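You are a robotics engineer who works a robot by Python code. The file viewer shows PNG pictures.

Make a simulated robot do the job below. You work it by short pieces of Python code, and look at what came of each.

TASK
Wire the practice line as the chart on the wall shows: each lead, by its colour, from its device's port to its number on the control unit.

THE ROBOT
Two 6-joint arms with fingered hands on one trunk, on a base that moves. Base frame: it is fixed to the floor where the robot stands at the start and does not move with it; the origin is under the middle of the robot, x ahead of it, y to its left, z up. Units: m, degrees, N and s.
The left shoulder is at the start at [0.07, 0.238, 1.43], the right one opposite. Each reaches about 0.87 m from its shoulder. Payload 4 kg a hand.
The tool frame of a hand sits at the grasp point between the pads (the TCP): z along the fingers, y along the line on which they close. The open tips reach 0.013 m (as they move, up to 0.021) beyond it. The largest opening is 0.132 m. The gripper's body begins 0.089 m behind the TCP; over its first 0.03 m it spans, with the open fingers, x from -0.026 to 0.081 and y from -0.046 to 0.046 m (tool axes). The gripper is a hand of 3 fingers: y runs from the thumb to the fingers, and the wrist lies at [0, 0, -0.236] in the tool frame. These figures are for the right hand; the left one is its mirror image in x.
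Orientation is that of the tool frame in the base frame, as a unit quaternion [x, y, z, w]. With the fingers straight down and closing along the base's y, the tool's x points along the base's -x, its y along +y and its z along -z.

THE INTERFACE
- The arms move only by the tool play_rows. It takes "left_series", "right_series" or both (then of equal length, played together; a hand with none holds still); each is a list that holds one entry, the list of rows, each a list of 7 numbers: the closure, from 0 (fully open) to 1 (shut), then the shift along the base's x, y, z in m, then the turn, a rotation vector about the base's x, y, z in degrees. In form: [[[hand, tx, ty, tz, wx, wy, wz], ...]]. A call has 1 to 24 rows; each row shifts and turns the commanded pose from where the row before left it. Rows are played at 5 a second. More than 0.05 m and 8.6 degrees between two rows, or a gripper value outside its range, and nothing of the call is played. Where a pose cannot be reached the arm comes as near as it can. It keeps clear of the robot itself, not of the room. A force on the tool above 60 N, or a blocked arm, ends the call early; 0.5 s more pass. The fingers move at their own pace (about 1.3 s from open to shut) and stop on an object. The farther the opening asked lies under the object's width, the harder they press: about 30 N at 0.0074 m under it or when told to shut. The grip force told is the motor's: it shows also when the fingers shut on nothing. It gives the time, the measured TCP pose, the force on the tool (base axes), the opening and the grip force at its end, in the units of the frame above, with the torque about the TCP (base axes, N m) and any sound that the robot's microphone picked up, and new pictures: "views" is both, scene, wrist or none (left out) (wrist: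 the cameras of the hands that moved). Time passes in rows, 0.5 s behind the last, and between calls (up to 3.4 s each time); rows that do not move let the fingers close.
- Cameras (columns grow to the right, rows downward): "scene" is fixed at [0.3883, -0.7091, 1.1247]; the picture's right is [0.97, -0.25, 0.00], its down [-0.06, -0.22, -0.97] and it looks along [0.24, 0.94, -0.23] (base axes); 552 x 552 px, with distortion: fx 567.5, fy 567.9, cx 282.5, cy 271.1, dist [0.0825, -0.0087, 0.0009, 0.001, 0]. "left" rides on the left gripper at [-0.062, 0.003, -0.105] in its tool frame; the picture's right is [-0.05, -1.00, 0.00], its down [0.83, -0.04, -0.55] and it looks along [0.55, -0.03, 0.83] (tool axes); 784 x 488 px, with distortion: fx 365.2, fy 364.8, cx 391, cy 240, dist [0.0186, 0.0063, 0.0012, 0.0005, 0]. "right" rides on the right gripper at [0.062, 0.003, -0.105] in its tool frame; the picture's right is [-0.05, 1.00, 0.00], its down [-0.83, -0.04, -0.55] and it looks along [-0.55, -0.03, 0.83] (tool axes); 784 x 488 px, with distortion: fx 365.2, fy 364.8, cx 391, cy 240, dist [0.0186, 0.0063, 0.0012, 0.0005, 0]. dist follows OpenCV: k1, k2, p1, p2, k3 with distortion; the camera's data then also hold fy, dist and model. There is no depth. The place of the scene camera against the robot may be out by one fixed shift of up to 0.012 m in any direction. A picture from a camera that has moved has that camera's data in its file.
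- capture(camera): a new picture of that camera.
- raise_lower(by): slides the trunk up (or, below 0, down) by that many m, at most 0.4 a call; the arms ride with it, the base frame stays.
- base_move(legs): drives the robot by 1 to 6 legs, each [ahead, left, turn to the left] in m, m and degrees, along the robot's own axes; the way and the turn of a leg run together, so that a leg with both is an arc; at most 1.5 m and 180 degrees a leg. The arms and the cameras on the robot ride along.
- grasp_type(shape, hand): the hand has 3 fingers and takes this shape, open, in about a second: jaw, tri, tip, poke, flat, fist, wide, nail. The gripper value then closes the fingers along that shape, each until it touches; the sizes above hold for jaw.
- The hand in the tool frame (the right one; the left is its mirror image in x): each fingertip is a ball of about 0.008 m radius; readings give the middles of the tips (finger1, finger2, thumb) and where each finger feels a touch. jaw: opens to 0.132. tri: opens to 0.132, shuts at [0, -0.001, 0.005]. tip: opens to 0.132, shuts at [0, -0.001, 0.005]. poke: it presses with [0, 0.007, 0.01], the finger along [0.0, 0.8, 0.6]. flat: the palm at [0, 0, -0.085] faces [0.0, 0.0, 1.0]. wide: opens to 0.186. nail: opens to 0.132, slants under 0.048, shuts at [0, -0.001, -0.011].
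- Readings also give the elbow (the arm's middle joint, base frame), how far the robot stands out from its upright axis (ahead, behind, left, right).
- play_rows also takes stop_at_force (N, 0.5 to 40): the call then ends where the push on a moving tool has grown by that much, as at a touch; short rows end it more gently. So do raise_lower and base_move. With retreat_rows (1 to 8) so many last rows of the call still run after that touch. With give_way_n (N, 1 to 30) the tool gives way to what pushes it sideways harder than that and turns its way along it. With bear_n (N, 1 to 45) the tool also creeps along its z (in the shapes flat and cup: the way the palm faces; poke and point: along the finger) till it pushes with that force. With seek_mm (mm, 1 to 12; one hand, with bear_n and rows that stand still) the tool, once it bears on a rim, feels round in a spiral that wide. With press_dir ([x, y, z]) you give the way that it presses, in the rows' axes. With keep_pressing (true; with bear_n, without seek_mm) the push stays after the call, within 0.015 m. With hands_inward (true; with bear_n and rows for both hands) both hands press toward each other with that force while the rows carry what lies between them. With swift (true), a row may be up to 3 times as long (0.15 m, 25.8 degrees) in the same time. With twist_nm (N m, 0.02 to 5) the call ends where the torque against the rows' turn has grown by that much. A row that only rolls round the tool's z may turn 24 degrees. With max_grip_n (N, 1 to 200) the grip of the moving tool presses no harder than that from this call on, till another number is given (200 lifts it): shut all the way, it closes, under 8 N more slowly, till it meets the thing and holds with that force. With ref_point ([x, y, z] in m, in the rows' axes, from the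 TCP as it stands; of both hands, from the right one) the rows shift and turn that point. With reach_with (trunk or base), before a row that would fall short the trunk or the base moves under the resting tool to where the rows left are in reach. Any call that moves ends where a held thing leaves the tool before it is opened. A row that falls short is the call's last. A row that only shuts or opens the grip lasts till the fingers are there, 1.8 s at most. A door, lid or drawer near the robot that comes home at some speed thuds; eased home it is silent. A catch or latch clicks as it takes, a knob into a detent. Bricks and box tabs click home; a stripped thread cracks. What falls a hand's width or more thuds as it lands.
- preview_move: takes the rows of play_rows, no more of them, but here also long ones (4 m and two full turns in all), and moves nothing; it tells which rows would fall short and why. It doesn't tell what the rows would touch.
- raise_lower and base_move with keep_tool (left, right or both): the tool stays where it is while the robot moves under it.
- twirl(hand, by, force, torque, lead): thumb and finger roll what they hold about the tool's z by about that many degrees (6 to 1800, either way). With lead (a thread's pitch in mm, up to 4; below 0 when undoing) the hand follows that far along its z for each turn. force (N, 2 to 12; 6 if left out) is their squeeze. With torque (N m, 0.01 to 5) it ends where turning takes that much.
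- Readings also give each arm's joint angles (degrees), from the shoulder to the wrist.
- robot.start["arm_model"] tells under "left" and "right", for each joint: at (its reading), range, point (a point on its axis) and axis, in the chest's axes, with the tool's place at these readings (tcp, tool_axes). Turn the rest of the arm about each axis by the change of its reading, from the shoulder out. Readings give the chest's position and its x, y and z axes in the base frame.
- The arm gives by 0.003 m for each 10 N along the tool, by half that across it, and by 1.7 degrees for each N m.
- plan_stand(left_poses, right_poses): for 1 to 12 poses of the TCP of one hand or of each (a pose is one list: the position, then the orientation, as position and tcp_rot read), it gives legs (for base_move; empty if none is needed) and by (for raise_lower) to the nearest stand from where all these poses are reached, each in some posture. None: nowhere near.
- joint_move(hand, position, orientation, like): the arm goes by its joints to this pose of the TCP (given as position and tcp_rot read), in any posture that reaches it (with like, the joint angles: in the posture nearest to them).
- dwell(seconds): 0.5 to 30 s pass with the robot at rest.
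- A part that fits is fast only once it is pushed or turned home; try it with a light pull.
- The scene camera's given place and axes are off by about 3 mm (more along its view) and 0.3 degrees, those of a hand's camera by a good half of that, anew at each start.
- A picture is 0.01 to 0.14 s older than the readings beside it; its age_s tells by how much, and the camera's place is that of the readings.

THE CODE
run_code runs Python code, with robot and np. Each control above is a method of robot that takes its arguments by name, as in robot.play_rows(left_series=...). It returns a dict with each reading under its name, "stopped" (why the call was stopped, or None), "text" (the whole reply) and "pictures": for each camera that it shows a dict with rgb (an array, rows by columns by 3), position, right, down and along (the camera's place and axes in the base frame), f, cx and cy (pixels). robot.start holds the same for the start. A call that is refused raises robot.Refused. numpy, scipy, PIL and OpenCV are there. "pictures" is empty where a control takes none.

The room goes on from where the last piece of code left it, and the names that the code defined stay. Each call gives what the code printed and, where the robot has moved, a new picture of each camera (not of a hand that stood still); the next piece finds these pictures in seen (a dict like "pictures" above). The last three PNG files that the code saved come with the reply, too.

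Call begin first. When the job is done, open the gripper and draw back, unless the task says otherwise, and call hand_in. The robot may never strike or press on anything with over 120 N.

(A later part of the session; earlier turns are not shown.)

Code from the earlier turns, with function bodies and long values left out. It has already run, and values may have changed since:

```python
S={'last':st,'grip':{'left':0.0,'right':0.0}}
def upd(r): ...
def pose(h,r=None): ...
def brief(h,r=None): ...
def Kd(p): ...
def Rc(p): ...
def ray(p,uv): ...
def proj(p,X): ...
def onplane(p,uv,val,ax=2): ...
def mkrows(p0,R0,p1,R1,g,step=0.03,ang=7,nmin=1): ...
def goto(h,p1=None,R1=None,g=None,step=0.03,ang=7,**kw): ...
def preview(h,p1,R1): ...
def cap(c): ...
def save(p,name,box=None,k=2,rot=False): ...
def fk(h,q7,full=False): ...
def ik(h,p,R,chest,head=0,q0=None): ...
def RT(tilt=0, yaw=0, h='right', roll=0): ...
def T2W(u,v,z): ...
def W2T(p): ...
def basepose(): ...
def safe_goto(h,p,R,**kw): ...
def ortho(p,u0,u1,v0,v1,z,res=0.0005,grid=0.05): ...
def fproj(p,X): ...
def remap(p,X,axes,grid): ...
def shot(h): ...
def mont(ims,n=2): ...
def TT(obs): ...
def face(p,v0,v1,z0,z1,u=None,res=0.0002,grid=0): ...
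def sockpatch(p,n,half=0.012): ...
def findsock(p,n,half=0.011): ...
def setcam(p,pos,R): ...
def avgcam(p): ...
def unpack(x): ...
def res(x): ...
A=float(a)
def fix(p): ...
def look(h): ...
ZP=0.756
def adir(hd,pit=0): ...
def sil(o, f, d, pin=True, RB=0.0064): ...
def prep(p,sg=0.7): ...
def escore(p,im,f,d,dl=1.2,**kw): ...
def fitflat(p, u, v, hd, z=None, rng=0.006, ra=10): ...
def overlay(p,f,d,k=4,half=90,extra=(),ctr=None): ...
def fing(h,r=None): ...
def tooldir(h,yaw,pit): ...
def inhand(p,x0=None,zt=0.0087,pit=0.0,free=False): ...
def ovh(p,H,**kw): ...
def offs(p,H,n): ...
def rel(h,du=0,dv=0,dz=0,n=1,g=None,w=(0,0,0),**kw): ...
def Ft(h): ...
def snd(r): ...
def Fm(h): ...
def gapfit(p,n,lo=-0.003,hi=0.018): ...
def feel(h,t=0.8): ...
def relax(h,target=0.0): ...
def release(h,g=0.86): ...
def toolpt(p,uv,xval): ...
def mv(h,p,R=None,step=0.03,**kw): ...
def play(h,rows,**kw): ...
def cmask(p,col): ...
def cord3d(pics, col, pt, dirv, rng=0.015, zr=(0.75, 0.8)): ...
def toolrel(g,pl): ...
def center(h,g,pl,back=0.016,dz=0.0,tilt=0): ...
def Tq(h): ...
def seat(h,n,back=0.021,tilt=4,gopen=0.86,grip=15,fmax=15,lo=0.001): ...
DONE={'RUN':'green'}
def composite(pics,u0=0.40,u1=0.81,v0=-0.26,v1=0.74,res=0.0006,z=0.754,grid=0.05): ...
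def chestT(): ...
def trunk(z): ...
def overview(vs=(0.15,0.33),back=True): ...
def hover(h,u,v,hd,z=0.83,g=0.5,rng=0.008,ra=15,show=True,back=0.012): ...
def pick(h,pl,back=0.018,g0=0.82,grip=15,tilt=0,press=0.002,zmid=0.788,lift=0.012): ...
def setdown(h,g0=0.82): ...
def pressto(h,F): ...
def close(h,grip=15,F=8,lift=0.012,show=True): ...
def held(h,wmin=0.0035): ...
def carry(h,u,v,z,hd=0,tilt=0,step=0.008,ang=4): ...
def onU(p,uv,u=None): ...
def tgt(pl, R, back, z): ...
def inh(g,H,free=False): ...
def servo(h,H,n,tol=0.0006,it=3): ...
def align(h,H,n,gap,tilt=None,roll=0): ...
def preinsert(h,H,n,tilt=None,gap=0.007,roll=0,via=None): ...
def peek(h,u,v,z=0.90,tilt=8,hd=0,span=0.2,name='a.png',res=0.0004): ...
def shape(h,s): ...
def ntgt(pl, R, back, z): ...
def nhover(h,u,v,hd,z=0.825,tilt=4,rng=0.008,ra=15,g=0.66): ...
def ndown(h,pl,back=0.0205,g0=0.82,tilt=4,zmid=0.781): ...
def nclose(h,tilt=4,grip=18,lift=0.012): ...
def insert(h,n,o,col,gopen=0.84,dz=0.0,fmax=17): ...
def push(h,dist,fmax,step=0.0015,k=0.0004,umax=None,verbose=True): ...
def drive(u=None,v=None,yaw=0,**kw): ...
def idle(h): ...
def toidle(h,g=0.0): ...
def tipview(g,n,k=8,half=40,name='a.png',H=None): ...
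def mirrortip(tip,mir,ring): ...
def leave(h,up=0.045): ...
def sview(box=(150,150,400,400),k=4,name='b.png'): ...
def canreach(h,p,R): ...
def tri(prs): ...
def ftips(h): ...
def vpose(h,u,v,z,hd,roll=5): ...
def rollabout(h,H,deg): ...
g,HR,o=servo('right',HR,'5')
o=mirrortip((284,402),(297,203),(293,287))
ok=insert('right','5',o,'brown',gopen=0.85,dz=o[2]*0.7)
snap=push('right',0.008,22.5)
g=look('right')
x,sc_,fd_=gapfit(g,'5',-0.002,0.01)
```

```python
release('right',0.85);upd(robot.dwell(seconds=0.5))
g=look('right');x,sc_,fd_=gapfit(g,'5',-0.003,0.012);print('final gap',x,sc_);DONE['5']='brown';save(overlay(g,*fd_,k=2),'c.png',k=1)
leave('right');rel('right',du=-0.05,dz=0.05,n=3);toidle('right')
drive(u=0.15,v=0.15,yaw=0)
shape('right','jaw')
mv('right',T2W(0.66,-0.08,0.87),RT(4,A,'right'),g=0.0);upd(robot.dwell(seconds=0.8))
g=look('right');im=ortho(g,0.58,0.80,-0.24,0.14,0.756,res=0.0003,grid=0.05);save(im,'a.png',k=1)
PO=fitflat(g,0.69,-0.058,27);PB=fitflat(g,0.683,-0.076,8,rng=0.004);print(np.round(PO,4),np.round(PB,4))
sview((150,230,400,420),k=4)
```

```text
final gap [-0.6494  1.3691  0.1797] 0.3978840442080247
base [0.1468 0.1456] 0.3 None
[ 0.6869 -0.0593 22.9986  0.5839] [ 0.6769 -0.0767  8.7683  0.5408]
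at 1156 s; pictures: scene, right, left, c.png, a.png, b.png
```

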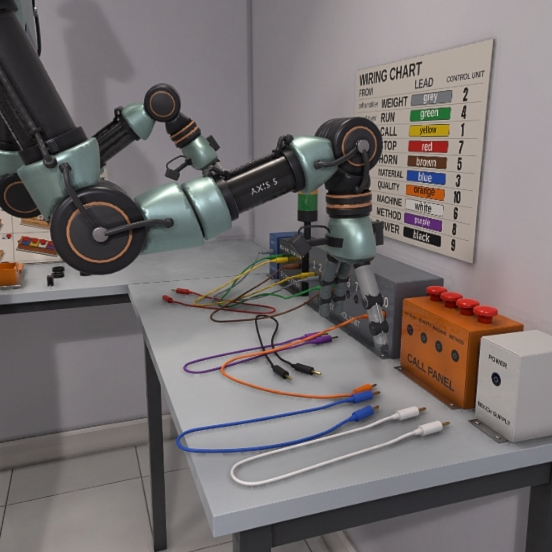

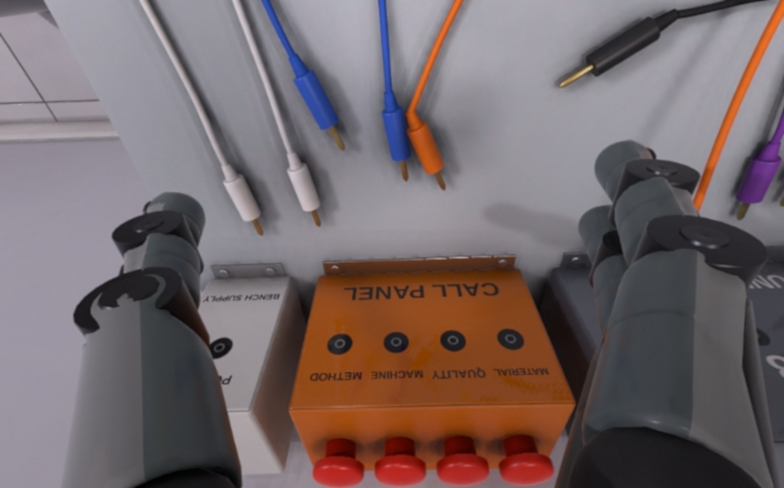

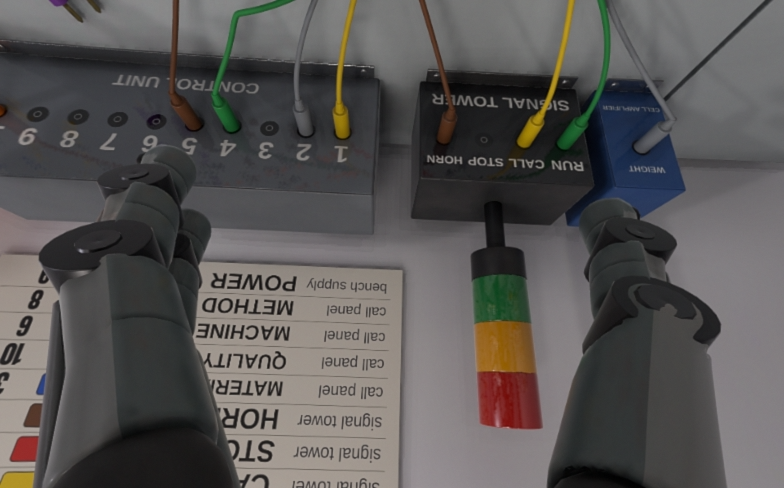

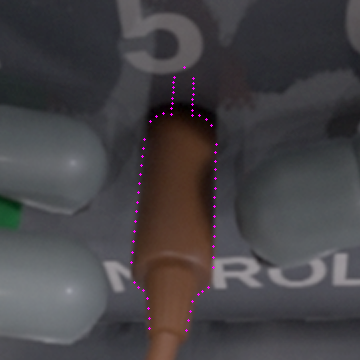

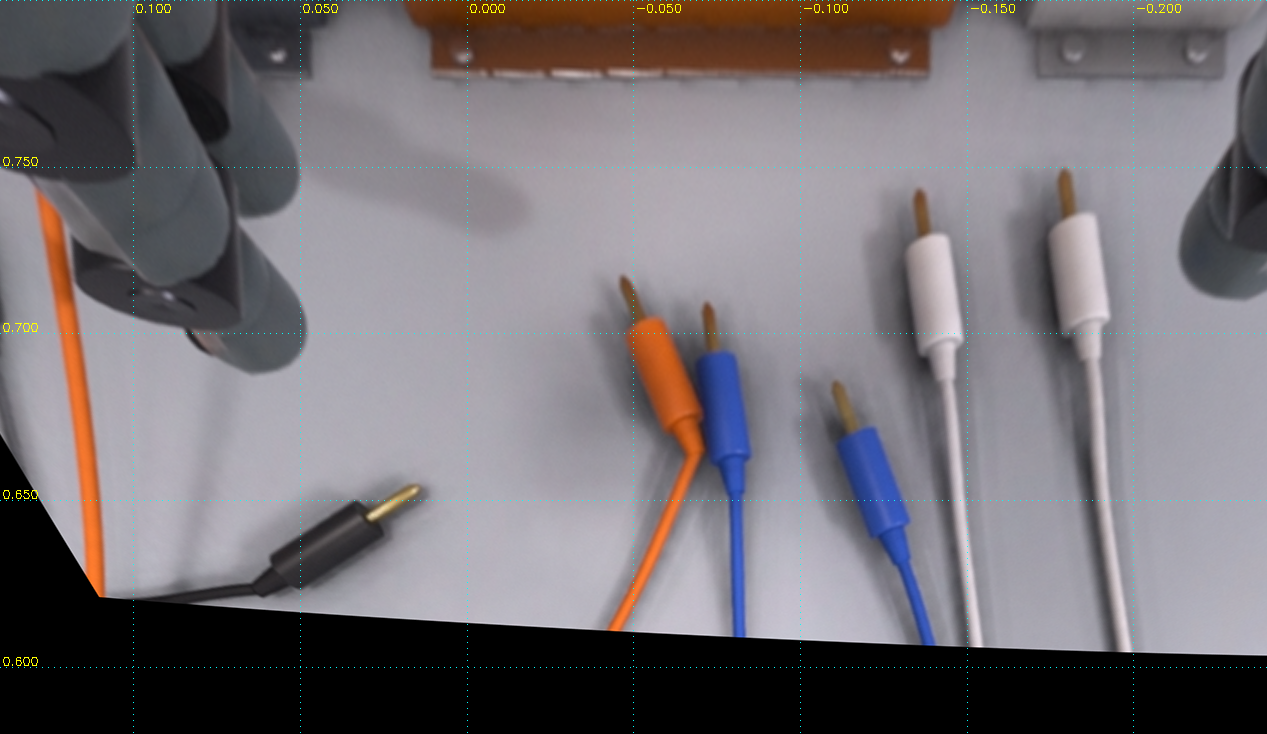

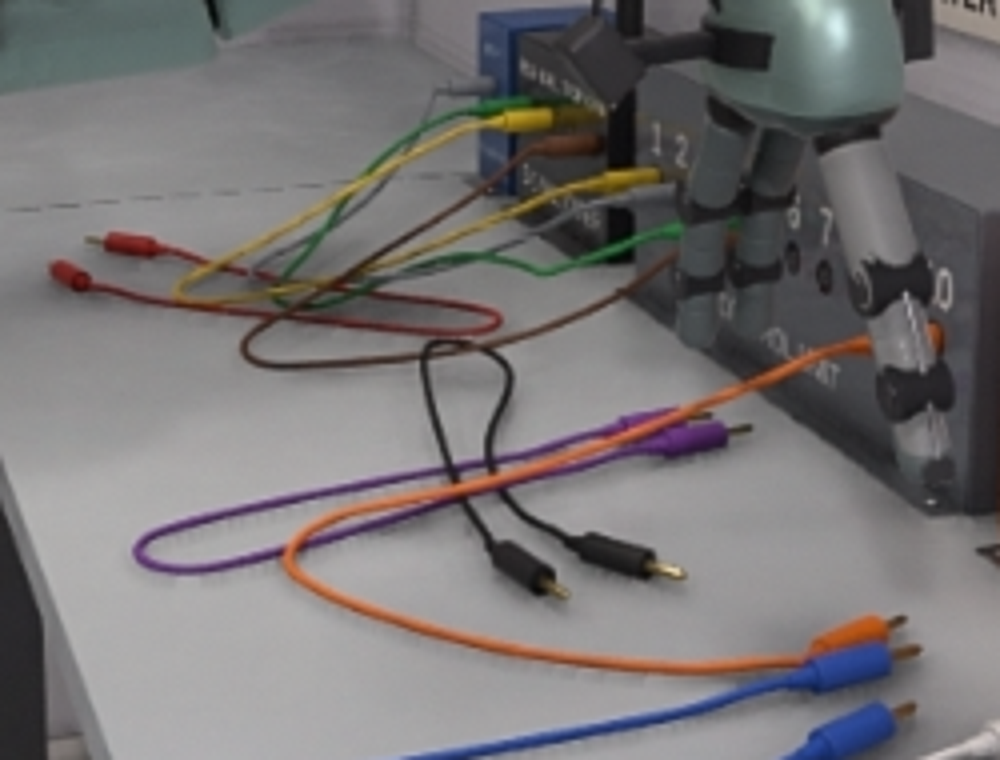

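```python
def vhd(h,th): return th+90 if h=='left' else th-90
def vgo(h,pl,along,z,roll=2,back=0.0,**kw):
    d=np.array([np.cos(np.radians(pl[2])),np.sin(np.radians(pl[2]))]);q=np.array(pl[:2])+(along-back)*d
    p,R=vpose(h,q[0],q[1],z,vhd(h,pl[2]),roll=roll);return mv(h,p,R,**kw)
def vpress(h,pl,along,back=0.0,z0=0.85,refit=True):
    shape(h,'jaw');play(h,[[0.0,0,0,0,0,0,0]]*2)
    vgo(h,pl,along,z0,roll=-6,back=back)
    r=vgo(h,pl,along,0.778,back=back,step=0.008,stop_at_force=2)
    if r['stopped']: raise RuntimeError('touch on the way down')
    upd(robot.dwell(seconds=0.5))
    if back: vgo(h,pl,along,0.778,step=0.006,stop_at_force=2)
    rel(h,dz=-0.0155,n=10,stop_at_force=1.5);feel(h,0.6)
    for i in range(3):
        if Fm(h)[2]>1.2:break
        rel(h,dz=-0.001);upd(robot.dwell(seconds=0.5))
    print('press',Fm(h),'tip z %.4f'%W2T(pose(h)[0]+pose(h)[1].apply(ftips(h)[:2].mean(0)))[2],S['last'].get(h+'_touch'))
def vslide(h,pl,pl2,along):
    z=W2T(pose(h)[0]+pose(h)[1].apply(ftips(h)[:2].mean(0)))[2]
    vgo(h,pl2,along,z-0.0003,step=0.004,ang=2,stop_at_force=5);feel(h,0.6);print(S['last'].get(h+'_touch'))
def vlift(h):
    rel(h,dz=0.012,n=4);rel(h,dz=0.04,n=3)
vpress('right',PO,0.011)
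g=look('right');save(g,'b.png',k=1.2,rot=True)
P2=(0.708,-0.026,-3)
vslide('right',PO,P2,0.011);vlift('right');upd(robot.dwell(seconds=0.5))
g=look('right');save(ortho(g,0.58,0.80,-0.2,0.1,0.756,res=0.0004,grid=0.05),'a.png',k=1)
```

```text
touch stop stopped in row 10 
[ 0.6297 -0.0844  0.7707] Fm [ 0.4 -0.   0.8] T [ 0.06 -0.06  0.02] gf 0.0 w 0.1318 []
press [ 0.  -0.3  1.7] tip z 0.7624 [[0.0044, 0.074, 0.0079], [-0.0064, 0.0742, 0.0088], None]
[ 0.6459 -0.0231  0.7695] Fm [ 0.3 -0.3  0.8] T [ 0.03 -0.08 -0.02] gf 0.1 w 0.1311 []
[[0.0046, 0.0734, 0.0076], [-0.0061, 0.0733, 0.0084], None]
at 1175 s; pictures: scene, right, b.png, a.png
```

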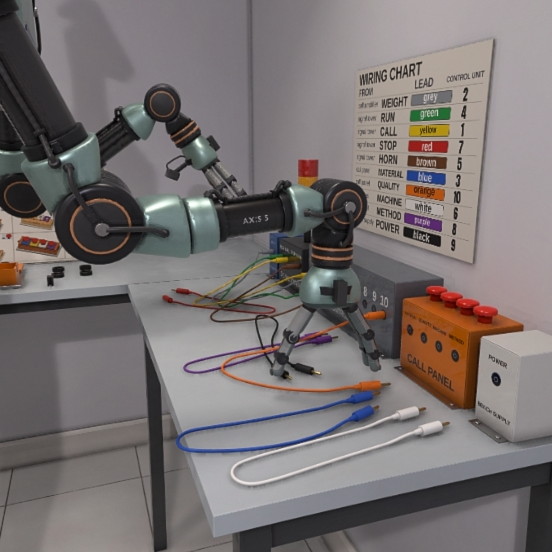

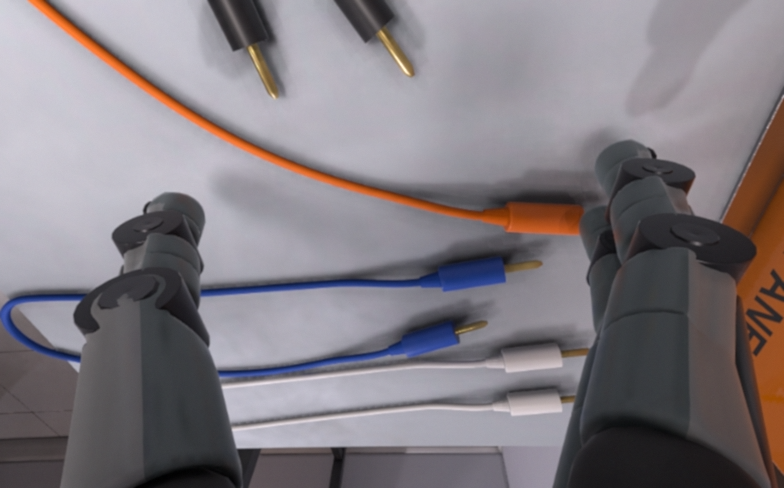

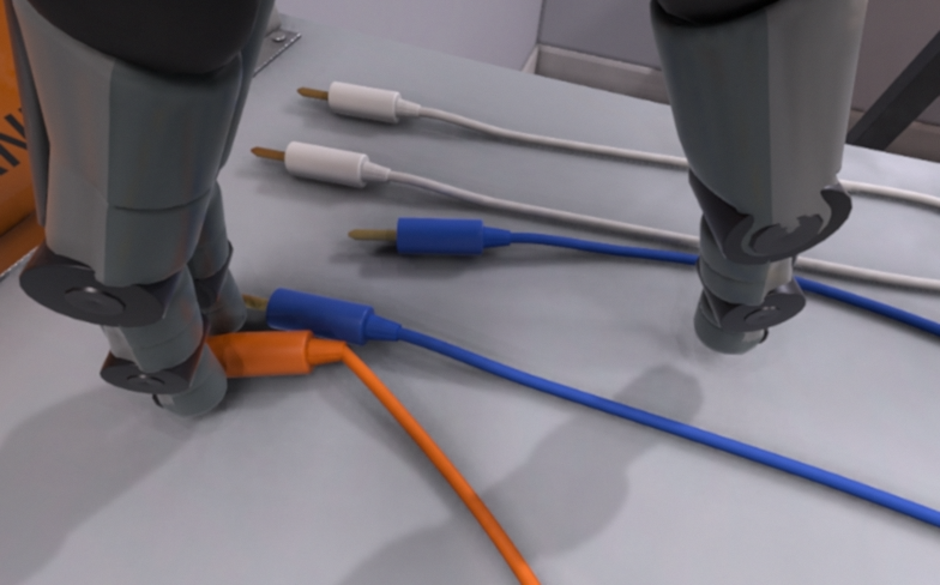

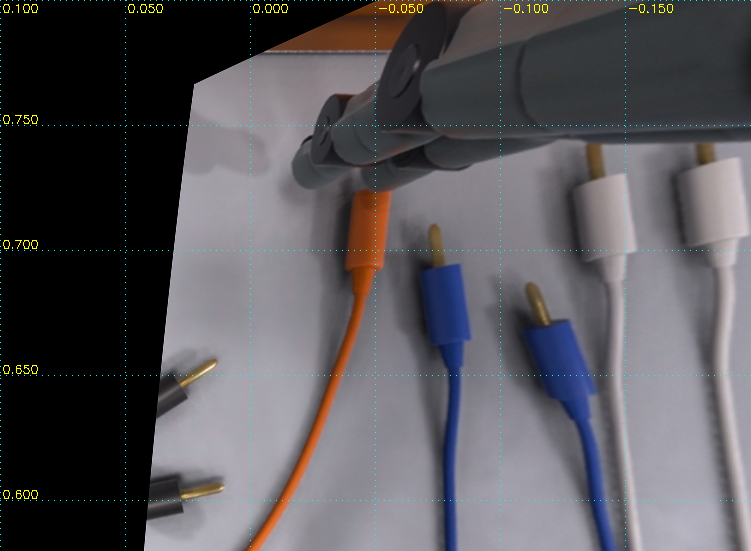

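```python
PO=fitflat(g,0.708,-0.047,-8);print(np.round(PO,4))
def vpress2(h,pl,along):
    vgo(h,pl,along,0.80,step=0.01)
    r=vgo(h,pl,along,0.778,step=0.008,stop_at_force=2)
    rel(h,dz=-0.0155,n=10,stop_at_force=1.5);upd(robot.dwell(seconds=0.5))
    for i in range(3):
        if Fm(h)[2]>1.2:break
        rel(h,dz=-0.001);upd(robot.dwell(seconds=0.5))
    print('press',Fm(h),S['last'].get(h+'_touch'))
vpress2('right',PO,0.003)
vslide('right',PO,(0.722,-0.012,-8),0.003);upd(robot.dwell(seconds=2.0));vlift('right');upd(robot.dwell(seconds=0.5))
mv('right',T2W(0.68,-0.04,0.86),RT(4,A-8,'right'),g=0.5);upd(robot.dwell(seconds=0.5))
g=look('right');save(ortho(g,0.60,0.80,-0.2,0.1,0.756,res=0.0004,grid=0.05),'a.png',k=1)
```

```text
[ 0.7071 -0.0467 -6.1749  0.413 ]
touch stop stopped in row 8 (
press [0.5 0.8 2.3] [None, [-0.0161, 0.0795, 0.0107], None]
Traceback (most recent call last):
  File "code136", line 11, in <module>
    vslide('right',PO,(0.722,-0.012,-8),0.003);upd(robot.dwell(seconds=2.0));vlift('right');upd(robot.dwell(seconds=0.5))
    ~~~~~~^^^^^^^^^^^^^^^^^^^^^^^^^^^^^^^^^^^^
  File "code135", line 19, in vslide
    vgo(h,pl2,along,z-0.0003,step=0.004,ang=2,stop_at_force=5);feel(h,0.6);print(S['last'].get(h+'_touch'))
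    ~~~^^^^^^^^^^^^^^^^^^^^^^^^^^^^^^^^^^^^^^^^^^^^^^^^^^^^^^^
  File "code135", line 4, in vgo
    p,R=vpose(h,q[0],q[1],z,vhd(h,pl[2]),roll=roll);return mv(h,p,R,**kw)
                                                           ~~^^^^^^^^^^^^
  File "code35", line 6, in mv
    if not t.startswith('every row'): raise RuntimeError(t[:500])
                                      ^^^^^^^^^^^^^^^^^^^^^^^^^^^
RuntimeError: right hand would fall short: row 1 (row 1: the arm would meet the robot's body; short by 0.017 m and 1.0 degrees; the last pose is in reach with the trunk moved by 0.05 m; with reach_with the robot looks for a place from which the rows are in reach)
right fingertips at the last pose, as now bent (base frame): [[0.722, 0.072, 0.766], [0.722, 0.048, 0.766], [0.572, 0.066, 0.773]]
at 1187 s; pictures: scene, right
```

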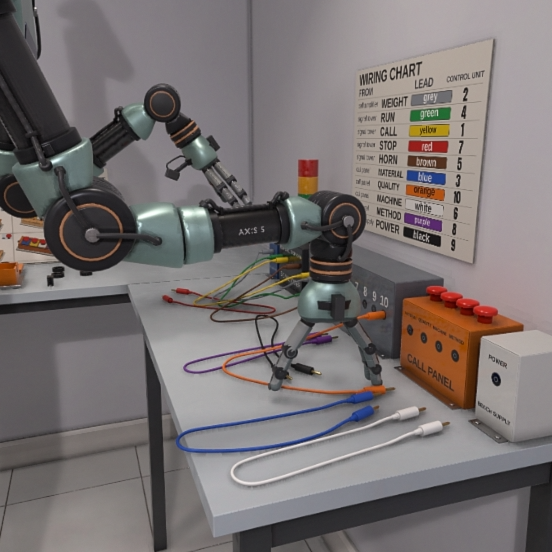

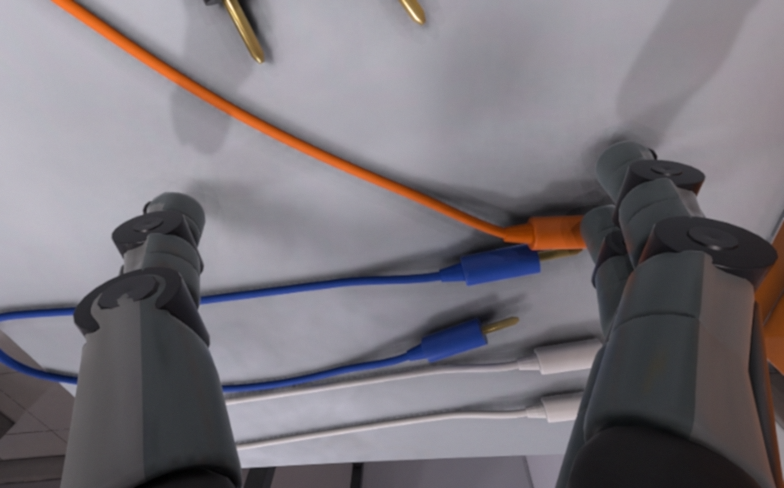

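```python
vlift('right')
drive(u=0.15,v=0.23,keep_tool='right');upd(robot.dwell(seconds=2.0))
g=look('right');save(ortho(g,0.60,0.80,-0.2,0.1,0.756,res=0.0004,grid=0.05),'a.png',k=1)
PO=fitflat(g,0.708,-0.062,0,rng=0.009,ra=15);print(np.round(PO,4))
d_=adir(PO[2]);save(overlay(g,T2W(PO[0],PO[1],ZP)+0.015*d_,d_,k=3,half=100),'b.png',k=1)
```

```text
base [0.1499 0.2299] 0.2 None
[ 0.7034 -0.0668 -3.304   0.5389]
at 1194 s; pictures: scene, right, left, a.png, b.png
```

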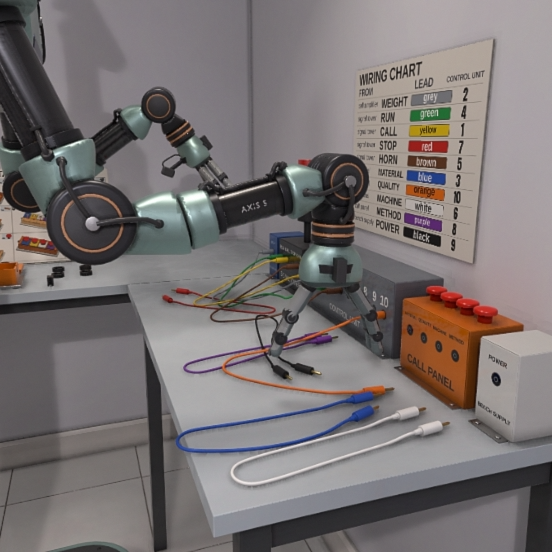

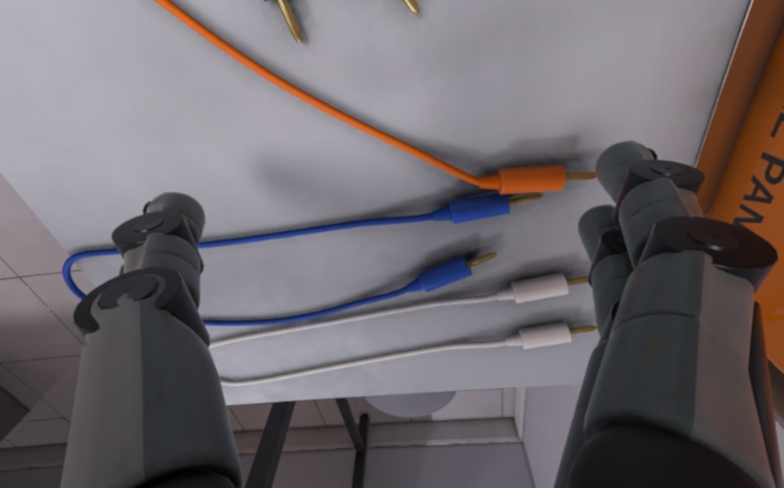

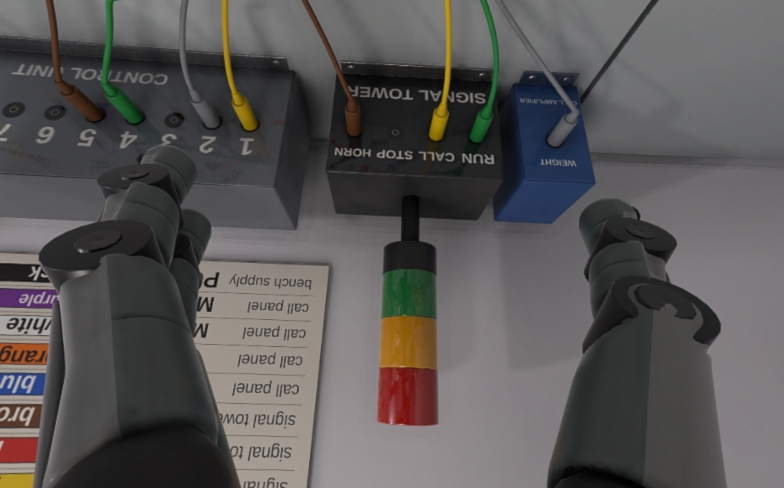

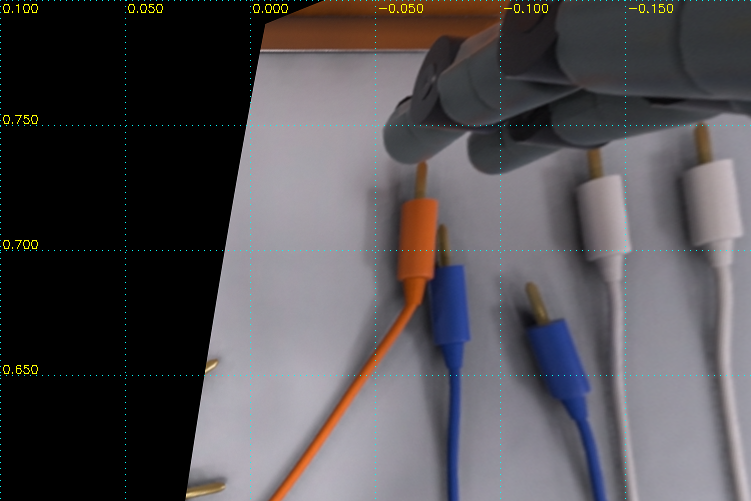

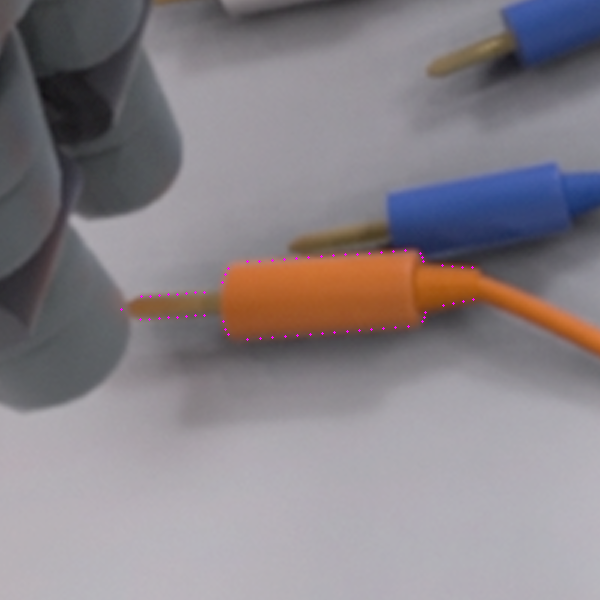

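```python
def vslide(h,pl2,along,roll=2):
    z=W2T(pose(h)[0]+pose(h)[1].apply(ftips(h)[:2].mean(0)))[2]
    vgo(h,pl2,along,z-0.0003,roll=roll,step=0.004,ang=2.5,stop_at_force=5);upd(robot.dwell(seconds=0.5));print(Fm(h),S['last'].get(h+'_touch'))
    if Fm(h)[2]<0.9: rel(h,dz=-0.001)
vpress2('right',PO,0.012)
vslide('right',(0.704,-0.035,15),0.012,roll=5)
vslide('right',(0.703,-0.005,58),0.012,roll=6)
upd(robot.dwell(seconds=1.0));vlift('right');upd(robot.dwell(seconds=3))
g=look('right');save(ortho(g,0.60,0.80,-0.15,0.12,0.756,res=0.0004,grid=0.05),'a.png',k=1)
```

```text
touch stop stopped in row 10 
press [0.8 0.3 1.7] [[0.0059, 0.0741, 0.0089], [-0.0063, 0.0736, 0.0095], None]
[ 0.4 -1.   2. ] [[0.006, 0.0741, 0.0091], [-0.0069, 0.0738, 0.0093], None]
[-0.2  0.2 -0.3] [[0.0051, 0.0758, 0.0099], None, None]
at 1217 s; pictures: scene, right, a.png
```

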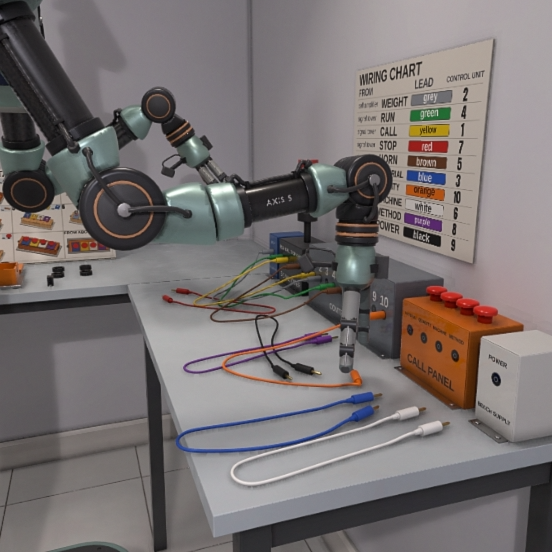

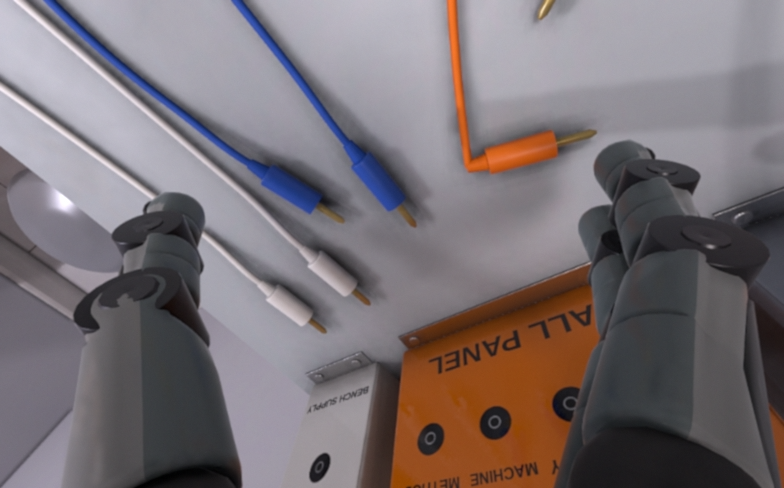

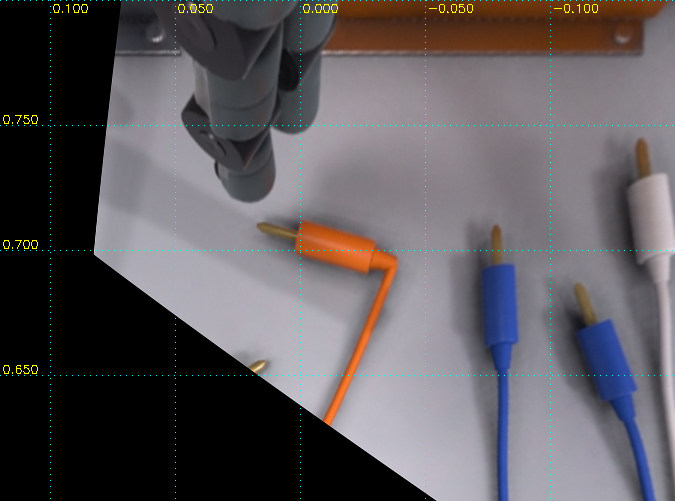

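```python
def ndown(h,pl,back=0.0205,g0=0.82,tilt=4,zmid=0.781,dy=0,zok=0.7505):
    R=RT(tilt,A+pl[2]+dy,h)
    play(h,[[g0,0,0,0,0,0,0]]*2)
    r=mv(h,ntgt(pl,R,back,zmid),R,step=0.006,stop_at_force=3);upd(robot.dwell(seconds=0.5))
    if r['stopped']: feel(h);raise RuntimeError('blocked above')
    g=look(h);pl=fitflat(g,*pl[:3],rng=0.003,ra=5);print('mid',toolrel(g,pl),round(pl[3],2))
    R=RT(tilt,A+pl[2]+dy,h);e=W2T(ntgt(pl,R,back,zmid)-g['tp']);w=(R*g['tR'].inv()).as_rotvec(degrees=True)
    rel(h,e[0],e[1],0,n=2,w=w)
    r=rel(h,dz=0.751-zmid,n=int((zmid-0.751)/0.0023),stop_at_force=3);upd(robot.dwell(seconds=0.5))
    g=look(h);pl=fitflat(g,*pl[:3],rng=0.003,ra=5);z=W2T(g['tp'])[2];print('down z %.4f'%z,toolrel(g,pl),Fm(h),round(pl[3],2))
    if z>zok+tilt*0.0003:
        d=adir(pl[2]);save(overlay(g,T2W(pl[0],pl[1],ZP)+0.015*d,d,k=3,half=130),'a.png',k=1);fing(h);raise RuntimeError('stopped high')
    e=W2T(ntgt(pl,R,back,0)-g['tp'])
    if np.hypot(e[0],e[1])>0.0018: rel(h,e[0],e[1],0,n=2)
    return pl
PO=fitflat(g,0.701,-0.013,75);print(np.round(PO,4))
rel('right',dz=0.03,n=2)
mv('right',T2W(0.695,-0.025,0.86),RT(4,A+60,'right'),g=0.6)
g,pl=nhover('right',*PO[:3],rng=0.005,ra=10)
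pl=ndown('right',pl,back=0.0195,dy=-6)
HR=nclose('right');g=look('right');save(g,'b.png',k=1.2,rot=True)
```

```text
[ 0.7011 -0.0141 74.1212  0.5552]
plug [ 0.6995 -0.0148 74.1329  0.5588]
mid front 18.3 lat@tcp 1.0 z 18.3 yaw 5.9 0.54
touch stop stopped in row 13 
down z 0.7477 front 20.0 lat@tcp 0.4 z -6.9 yaw 5.7 [0.  0.8 2.8] 0.52
press 4.7 [-0.2  0.1  1.7] zt -0.0091 gf 18.2
  w 0.0061 gf 18.2 tips [[0.0127, 0.0098, -0.0123], [-0.0116, 0.0095, -0.0112], [0.0003, -0.0134, -0.0124]] touch [[0.0087, 0.0042, -0.008], [-0.0118, 0.0045, -0.0066], [-0.0005, -0.007, -0.0066]]
inhand [15.85   -0.228   0.7025] 0.43 free [19.259  -0.4557  0.9945 -2.993   1.0366] 0.45
at 1238 s; pictures: scene, right, a.png, b.png
```

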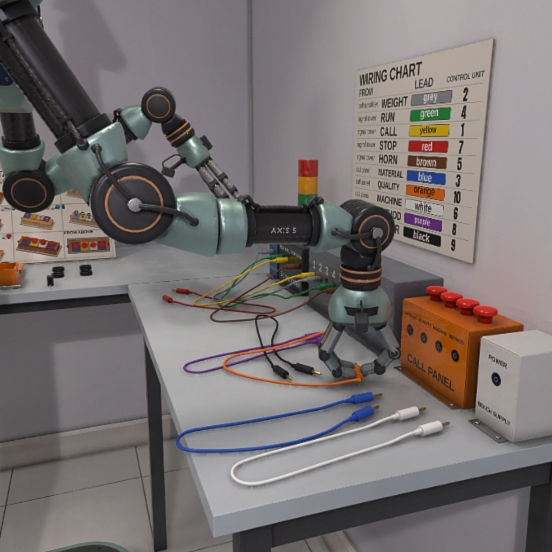

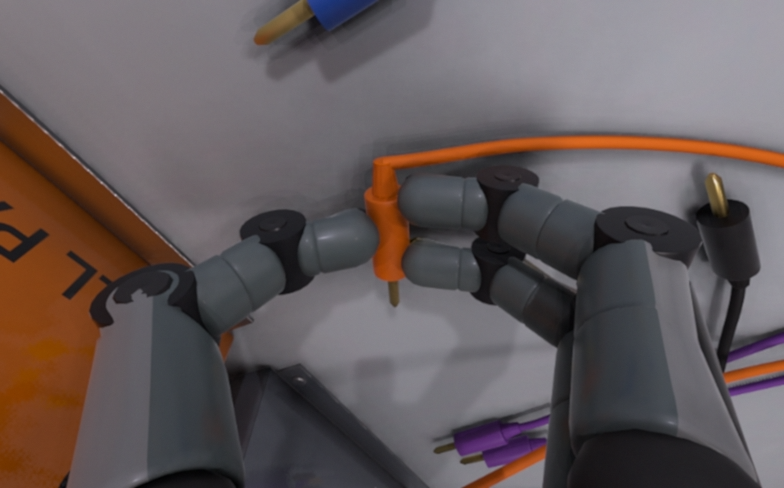

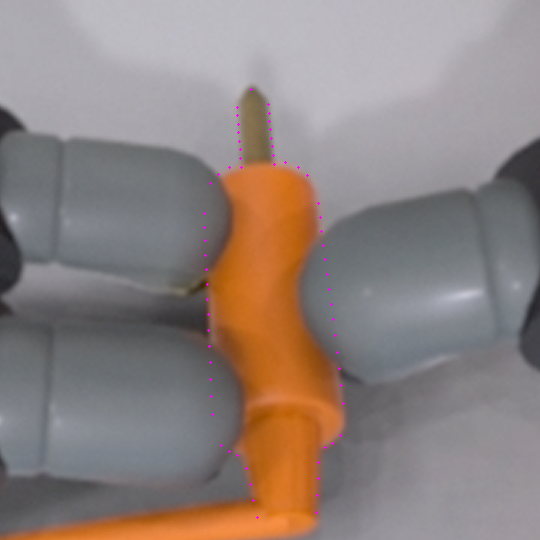

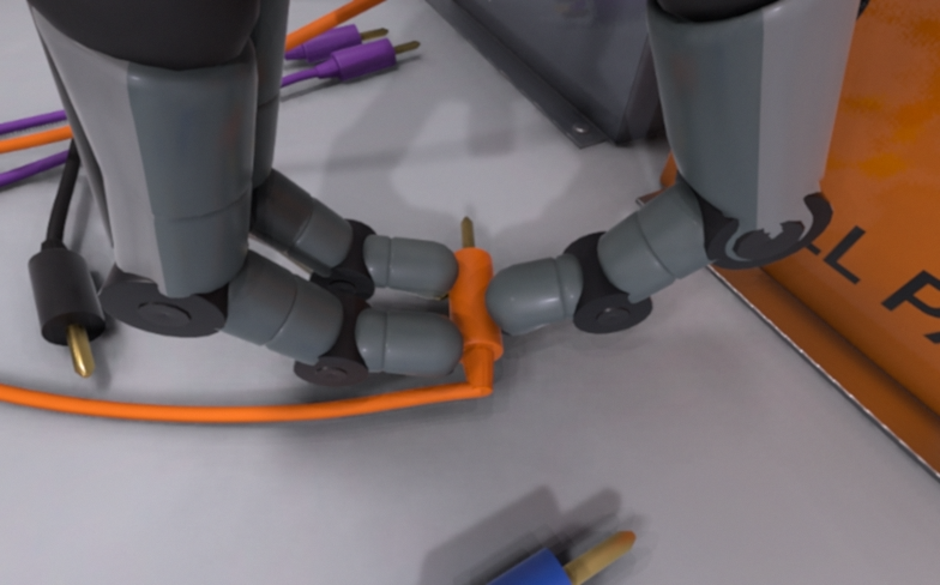

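```python
HR['zt']=-0.005;HR['pit']=-2;HR=inh(g,HR);print(HR['x'],HR['sc'])
carry('right',0.70,-0.035,0.835,hd=0,tilt=4,step=0.008,ang=5)
HR,o=preinsert('right',HR,'QUALITY',gap=0.008,tilt=3)
g=look('right');tipview(g,'QUALITY',H=HR,name='c.png')
```

```text
[18.5481 -0.396   0.7192] 0.43504469432925746
  carry [-0.   0.8  0.2] 0.0064;socket-tip mm (u,v,z) [ 7.97 -0.07 -0.19] ring [ 0.84 -0.65  0.93] yaw 0.1 pitch 1.6
[18.3237 -0.5307  0.7427] 0.43 free [19.2824 -0.5642  0.8711 -3.0108  1.0072] 0.43 [ 0.3 -0.1 -0.1]
  w 0.0064 gf 17.8 tips [[0.0127, 0.0098, -0.0123], [-0.0116, 0.0095, -0.0112], [0.0003, -0.0134, -0.0124]] touch [[0.0094, 0.0045, -0.0072], [-0.0116, 0.0046, -0.007], [-0.0009, -0.0067, -0.007]]
at 1244 s; pictures: scene, right, a.png, c.png
```

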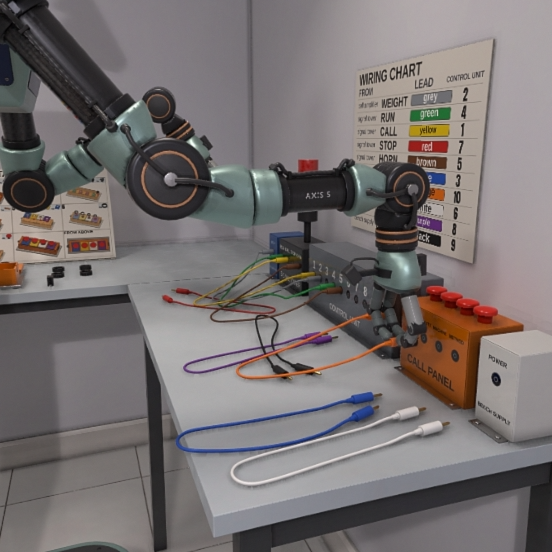

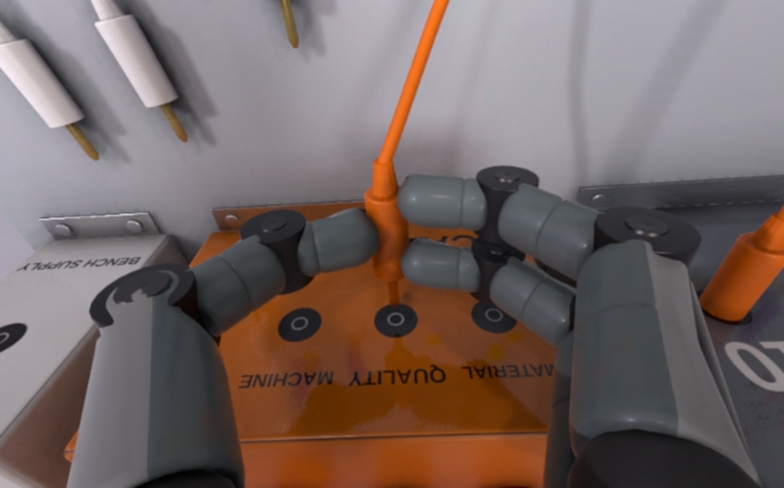

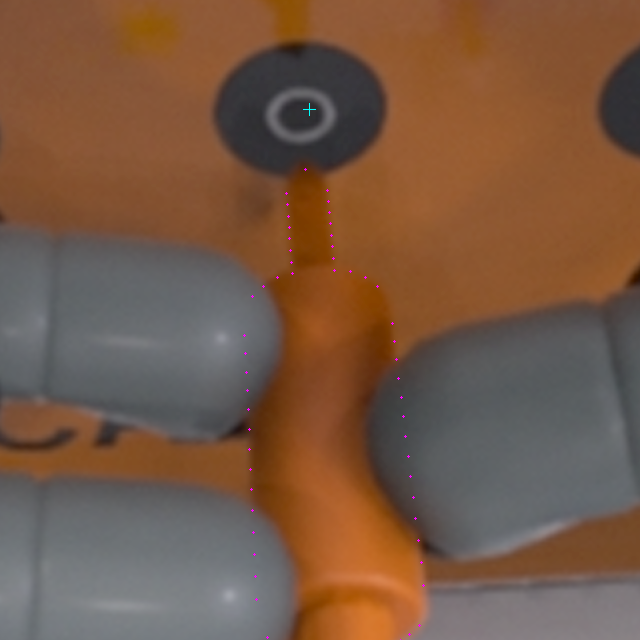

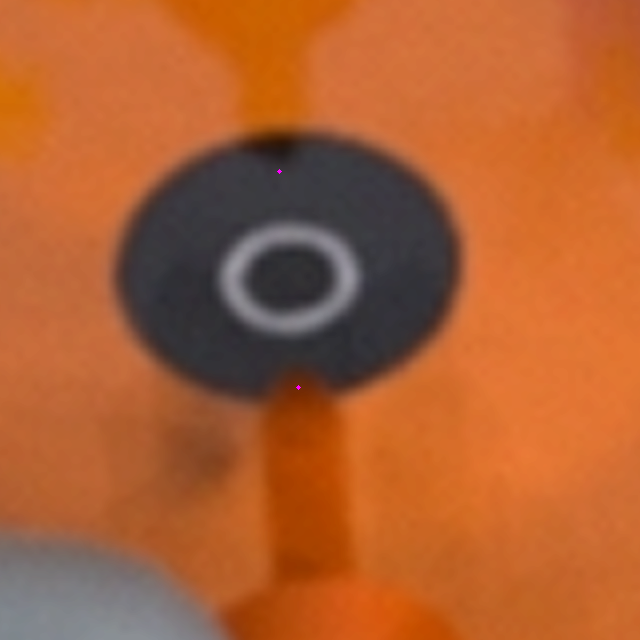

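```python
o=mirrortip((300,370),(270,168),(289,278))
ok=insert('right','QUALITY',o,'orange',gopen=0.85,dz=o[2]*0.7,fmax=20);print(ok,DONE)
```

```text
socket-tip [ 7.48 -0.21 -0.77]
   758.3:0,-0,0 760.0:0,0,-0 761.6:-0,-0,-0 763.4:-0,-0,-0 765.9:-1,0,0 766.1:-2,-0,-0 T [-0.   -0.04  0.04]
HEARD snap
   766.3:-4,-0,-0 767.2:-5,0,-0 770.4:-4,0,0 771.7:-5,0,1 771.0:-5,-0,0 771.2:-8,1,1 774.4:-8,0,1 772.7:-10,0,1 774.8:-10,1,1 775.2:-12,-0,1 776.7:-11,0,-0 777.2:-14,0,-0 777.2:-16,-0,1 T [ 0.01 -0.23  0.2 ]
final gap [0.7345 0.4734 0.7932] 0.48
True {'RUN': 'green', '4': 'green', '2': 'grey', 'WEIGHT': 'grey', 'CALL': 'yellow', '1': 'yellow', '10': 'orange', 'HORN': 'brown', '5': 'brown', 'QUALITY': 'orange'}
at 1268 s; pictures: scene, right, a.png
```

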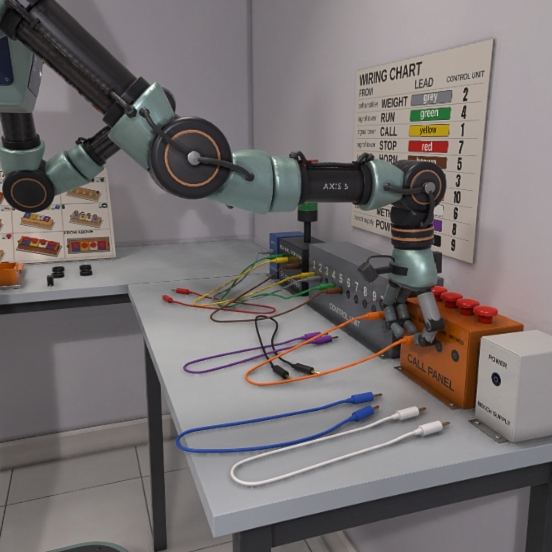

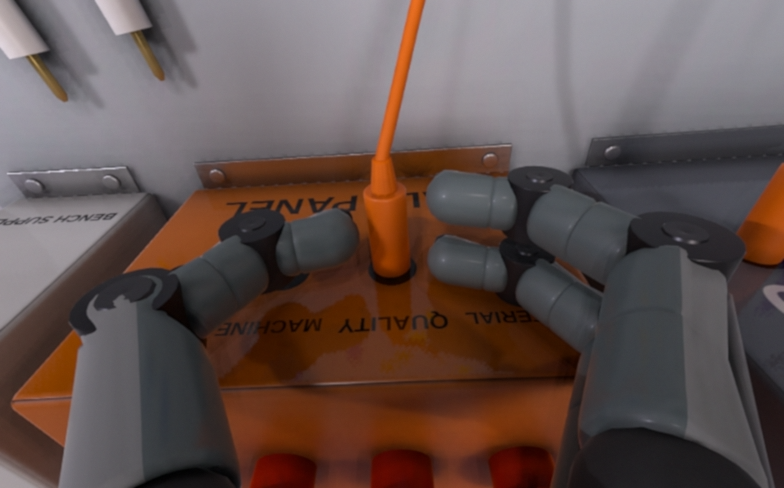

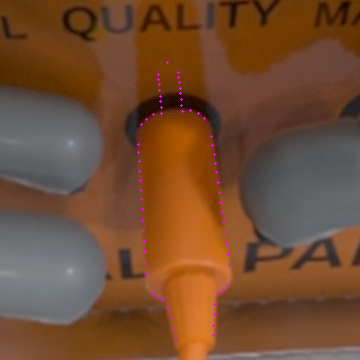

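```python
def repush(h,n,du=-0.004,fmax=13,gopen=0.85):
    rel(h,du=du,n=2);upd(robot.dwell(seconds=0.5))
    g=look(h);x0=gapfit(g,n,-0.003,0.012)[0]
    play(h,[[1,0,0,0,0,0,0]]*3,max_grip_n=15);feel(h,0.5)
    snap=push(h,x0[0]*1e-3+0.012,fmax)
    release(h,gopen);upd(robot.dwell(seconds=0.5))
    g=look(h);x,sc_,fd_=gapfit(g,n,-0.003,0.012);print('gap before',x0,'after',x,round(sc_,2),'snap',snap);save(overlay(g,*fd_,k=2),'a.png',k=1)
    return snap
repush('right','QUALITY')
leave('right');rel('right',du=-0.05,dz=0.04,n=3)
mv('right',T2W(0.56,0.0,0.90),RT(4,A,'right'),g=0.0) if canreach('right',T2W(0.56,0.0,0.90),RT(4,A,'right'))[0] else print('nr')
upd(robot.dwell(seconds=0.8));g=look('right');save(ortho(g,0.48,0.80,-0.15,0.35,0.756,res=0.0004,grid=0.05),'b.png',k=1)
```

```text
[ 0.7749 -0.0423  0.8146] Fm [-0.   1.7  1.1] T [-0.02 -0.02  0.07] gf 14.7 w 0.0048 []
   774.9:-2,2,1 774.9:-3,1,1 775.0:-6,1,2 775.0:-7,0,1 774.9:-7,0,0 776.1:-8,1,1 776.6:-10,0,0 776.9:-12,0,2 777.0:-12,-0,1 778.5:-15,0,0 T [ 0.   -0.16  0.12]
gap before [1.065  0.2818 0.8336] after [-1.0933  0.7971 -0.4896] 0.49 snap False
nr
at 1289 s; pictures: scene, right, a.png, b.png
```

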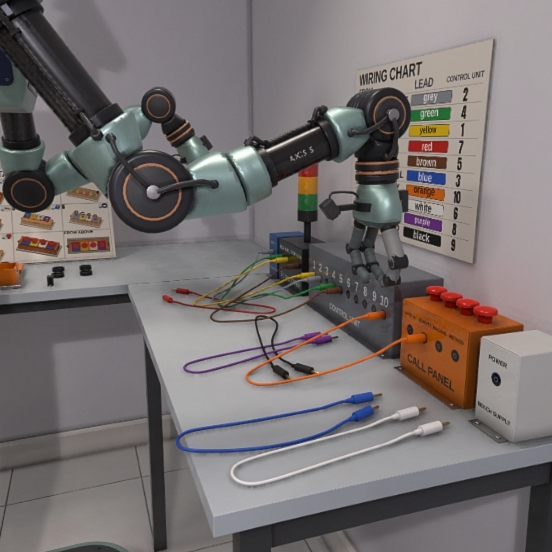

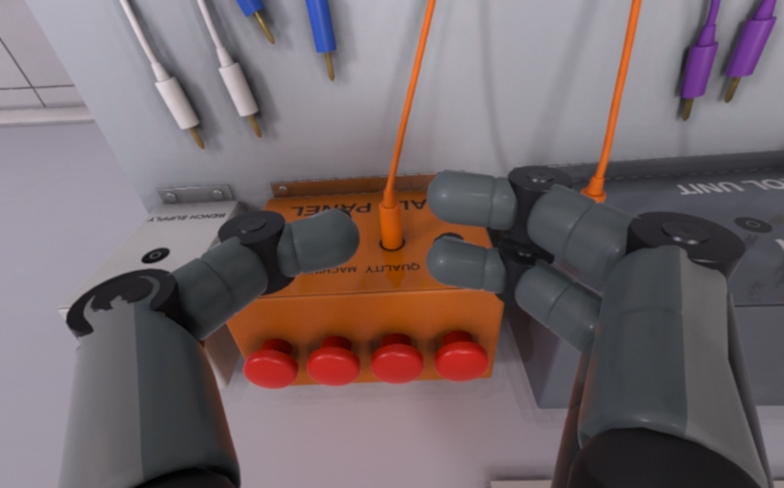

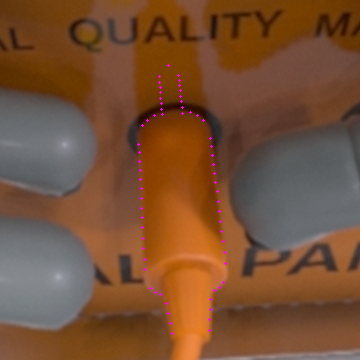

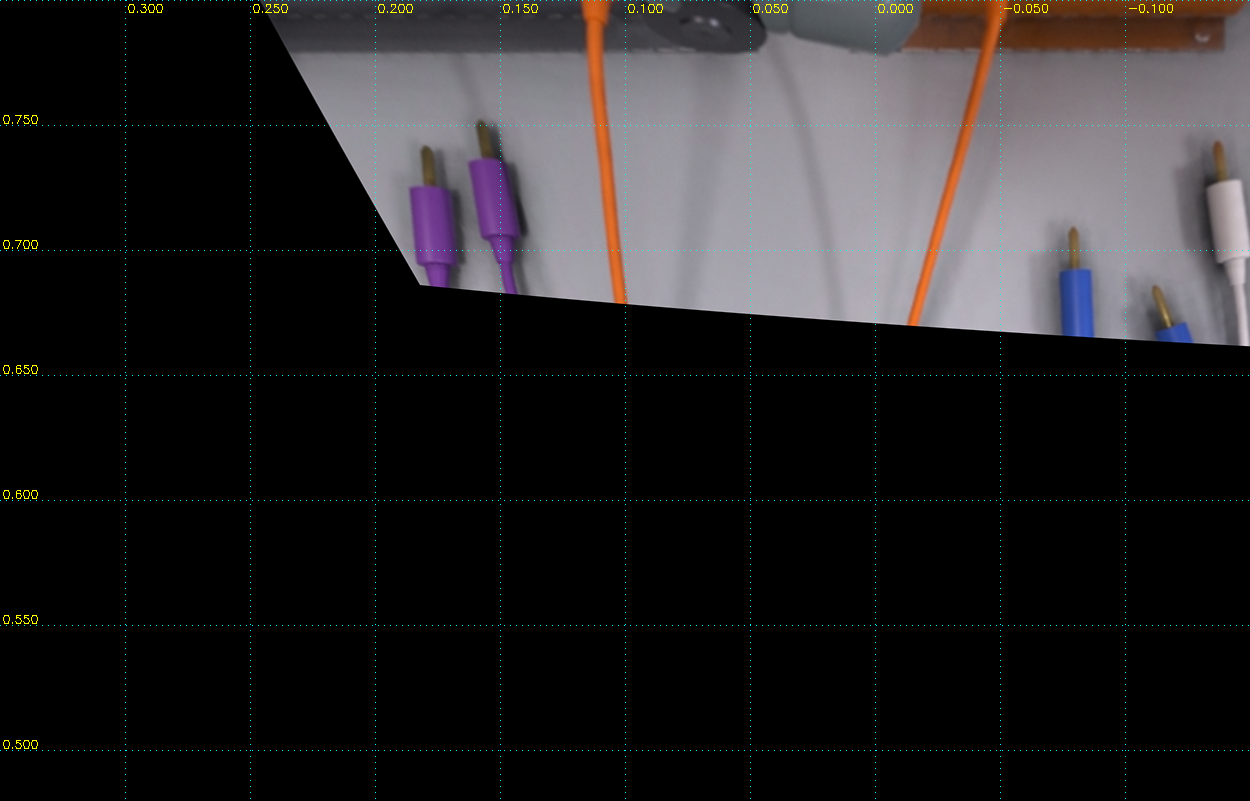

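```python
toidle('right');trunk(1.40);drive(u=0.10,v=0.32)
mv('right',T2W(0.55,0.09,0.93),RT(3,A,'right'),g=0.0);upd(robot.dwell(seconds=0.8))
g=look('right');save(ortho(g,0.48,0.80,-0.15,0.38,0.756,res=0.0004,grid=0.05),'a.png',k=1)
save(g,'b.png',box=(200,0,720,260),k=3,rot=True)
K1=fitflat(g,0.60,0.042,-85,rng=0.012,ra=15);K2=fitflat(g,0.637,0.043,-58,rng=0.009,ra=15);print(np.round(K1,4),np.round(K2,4))
```

```text
base [0.1071 0.3212] 0.1 None
[  0.5965   0.0438 -78.0999   0.5012] [  0.6353   0.0418 -57.0179   0.5152]
at 1296 s; pictures: scene, right, left, a.png, b.png
```

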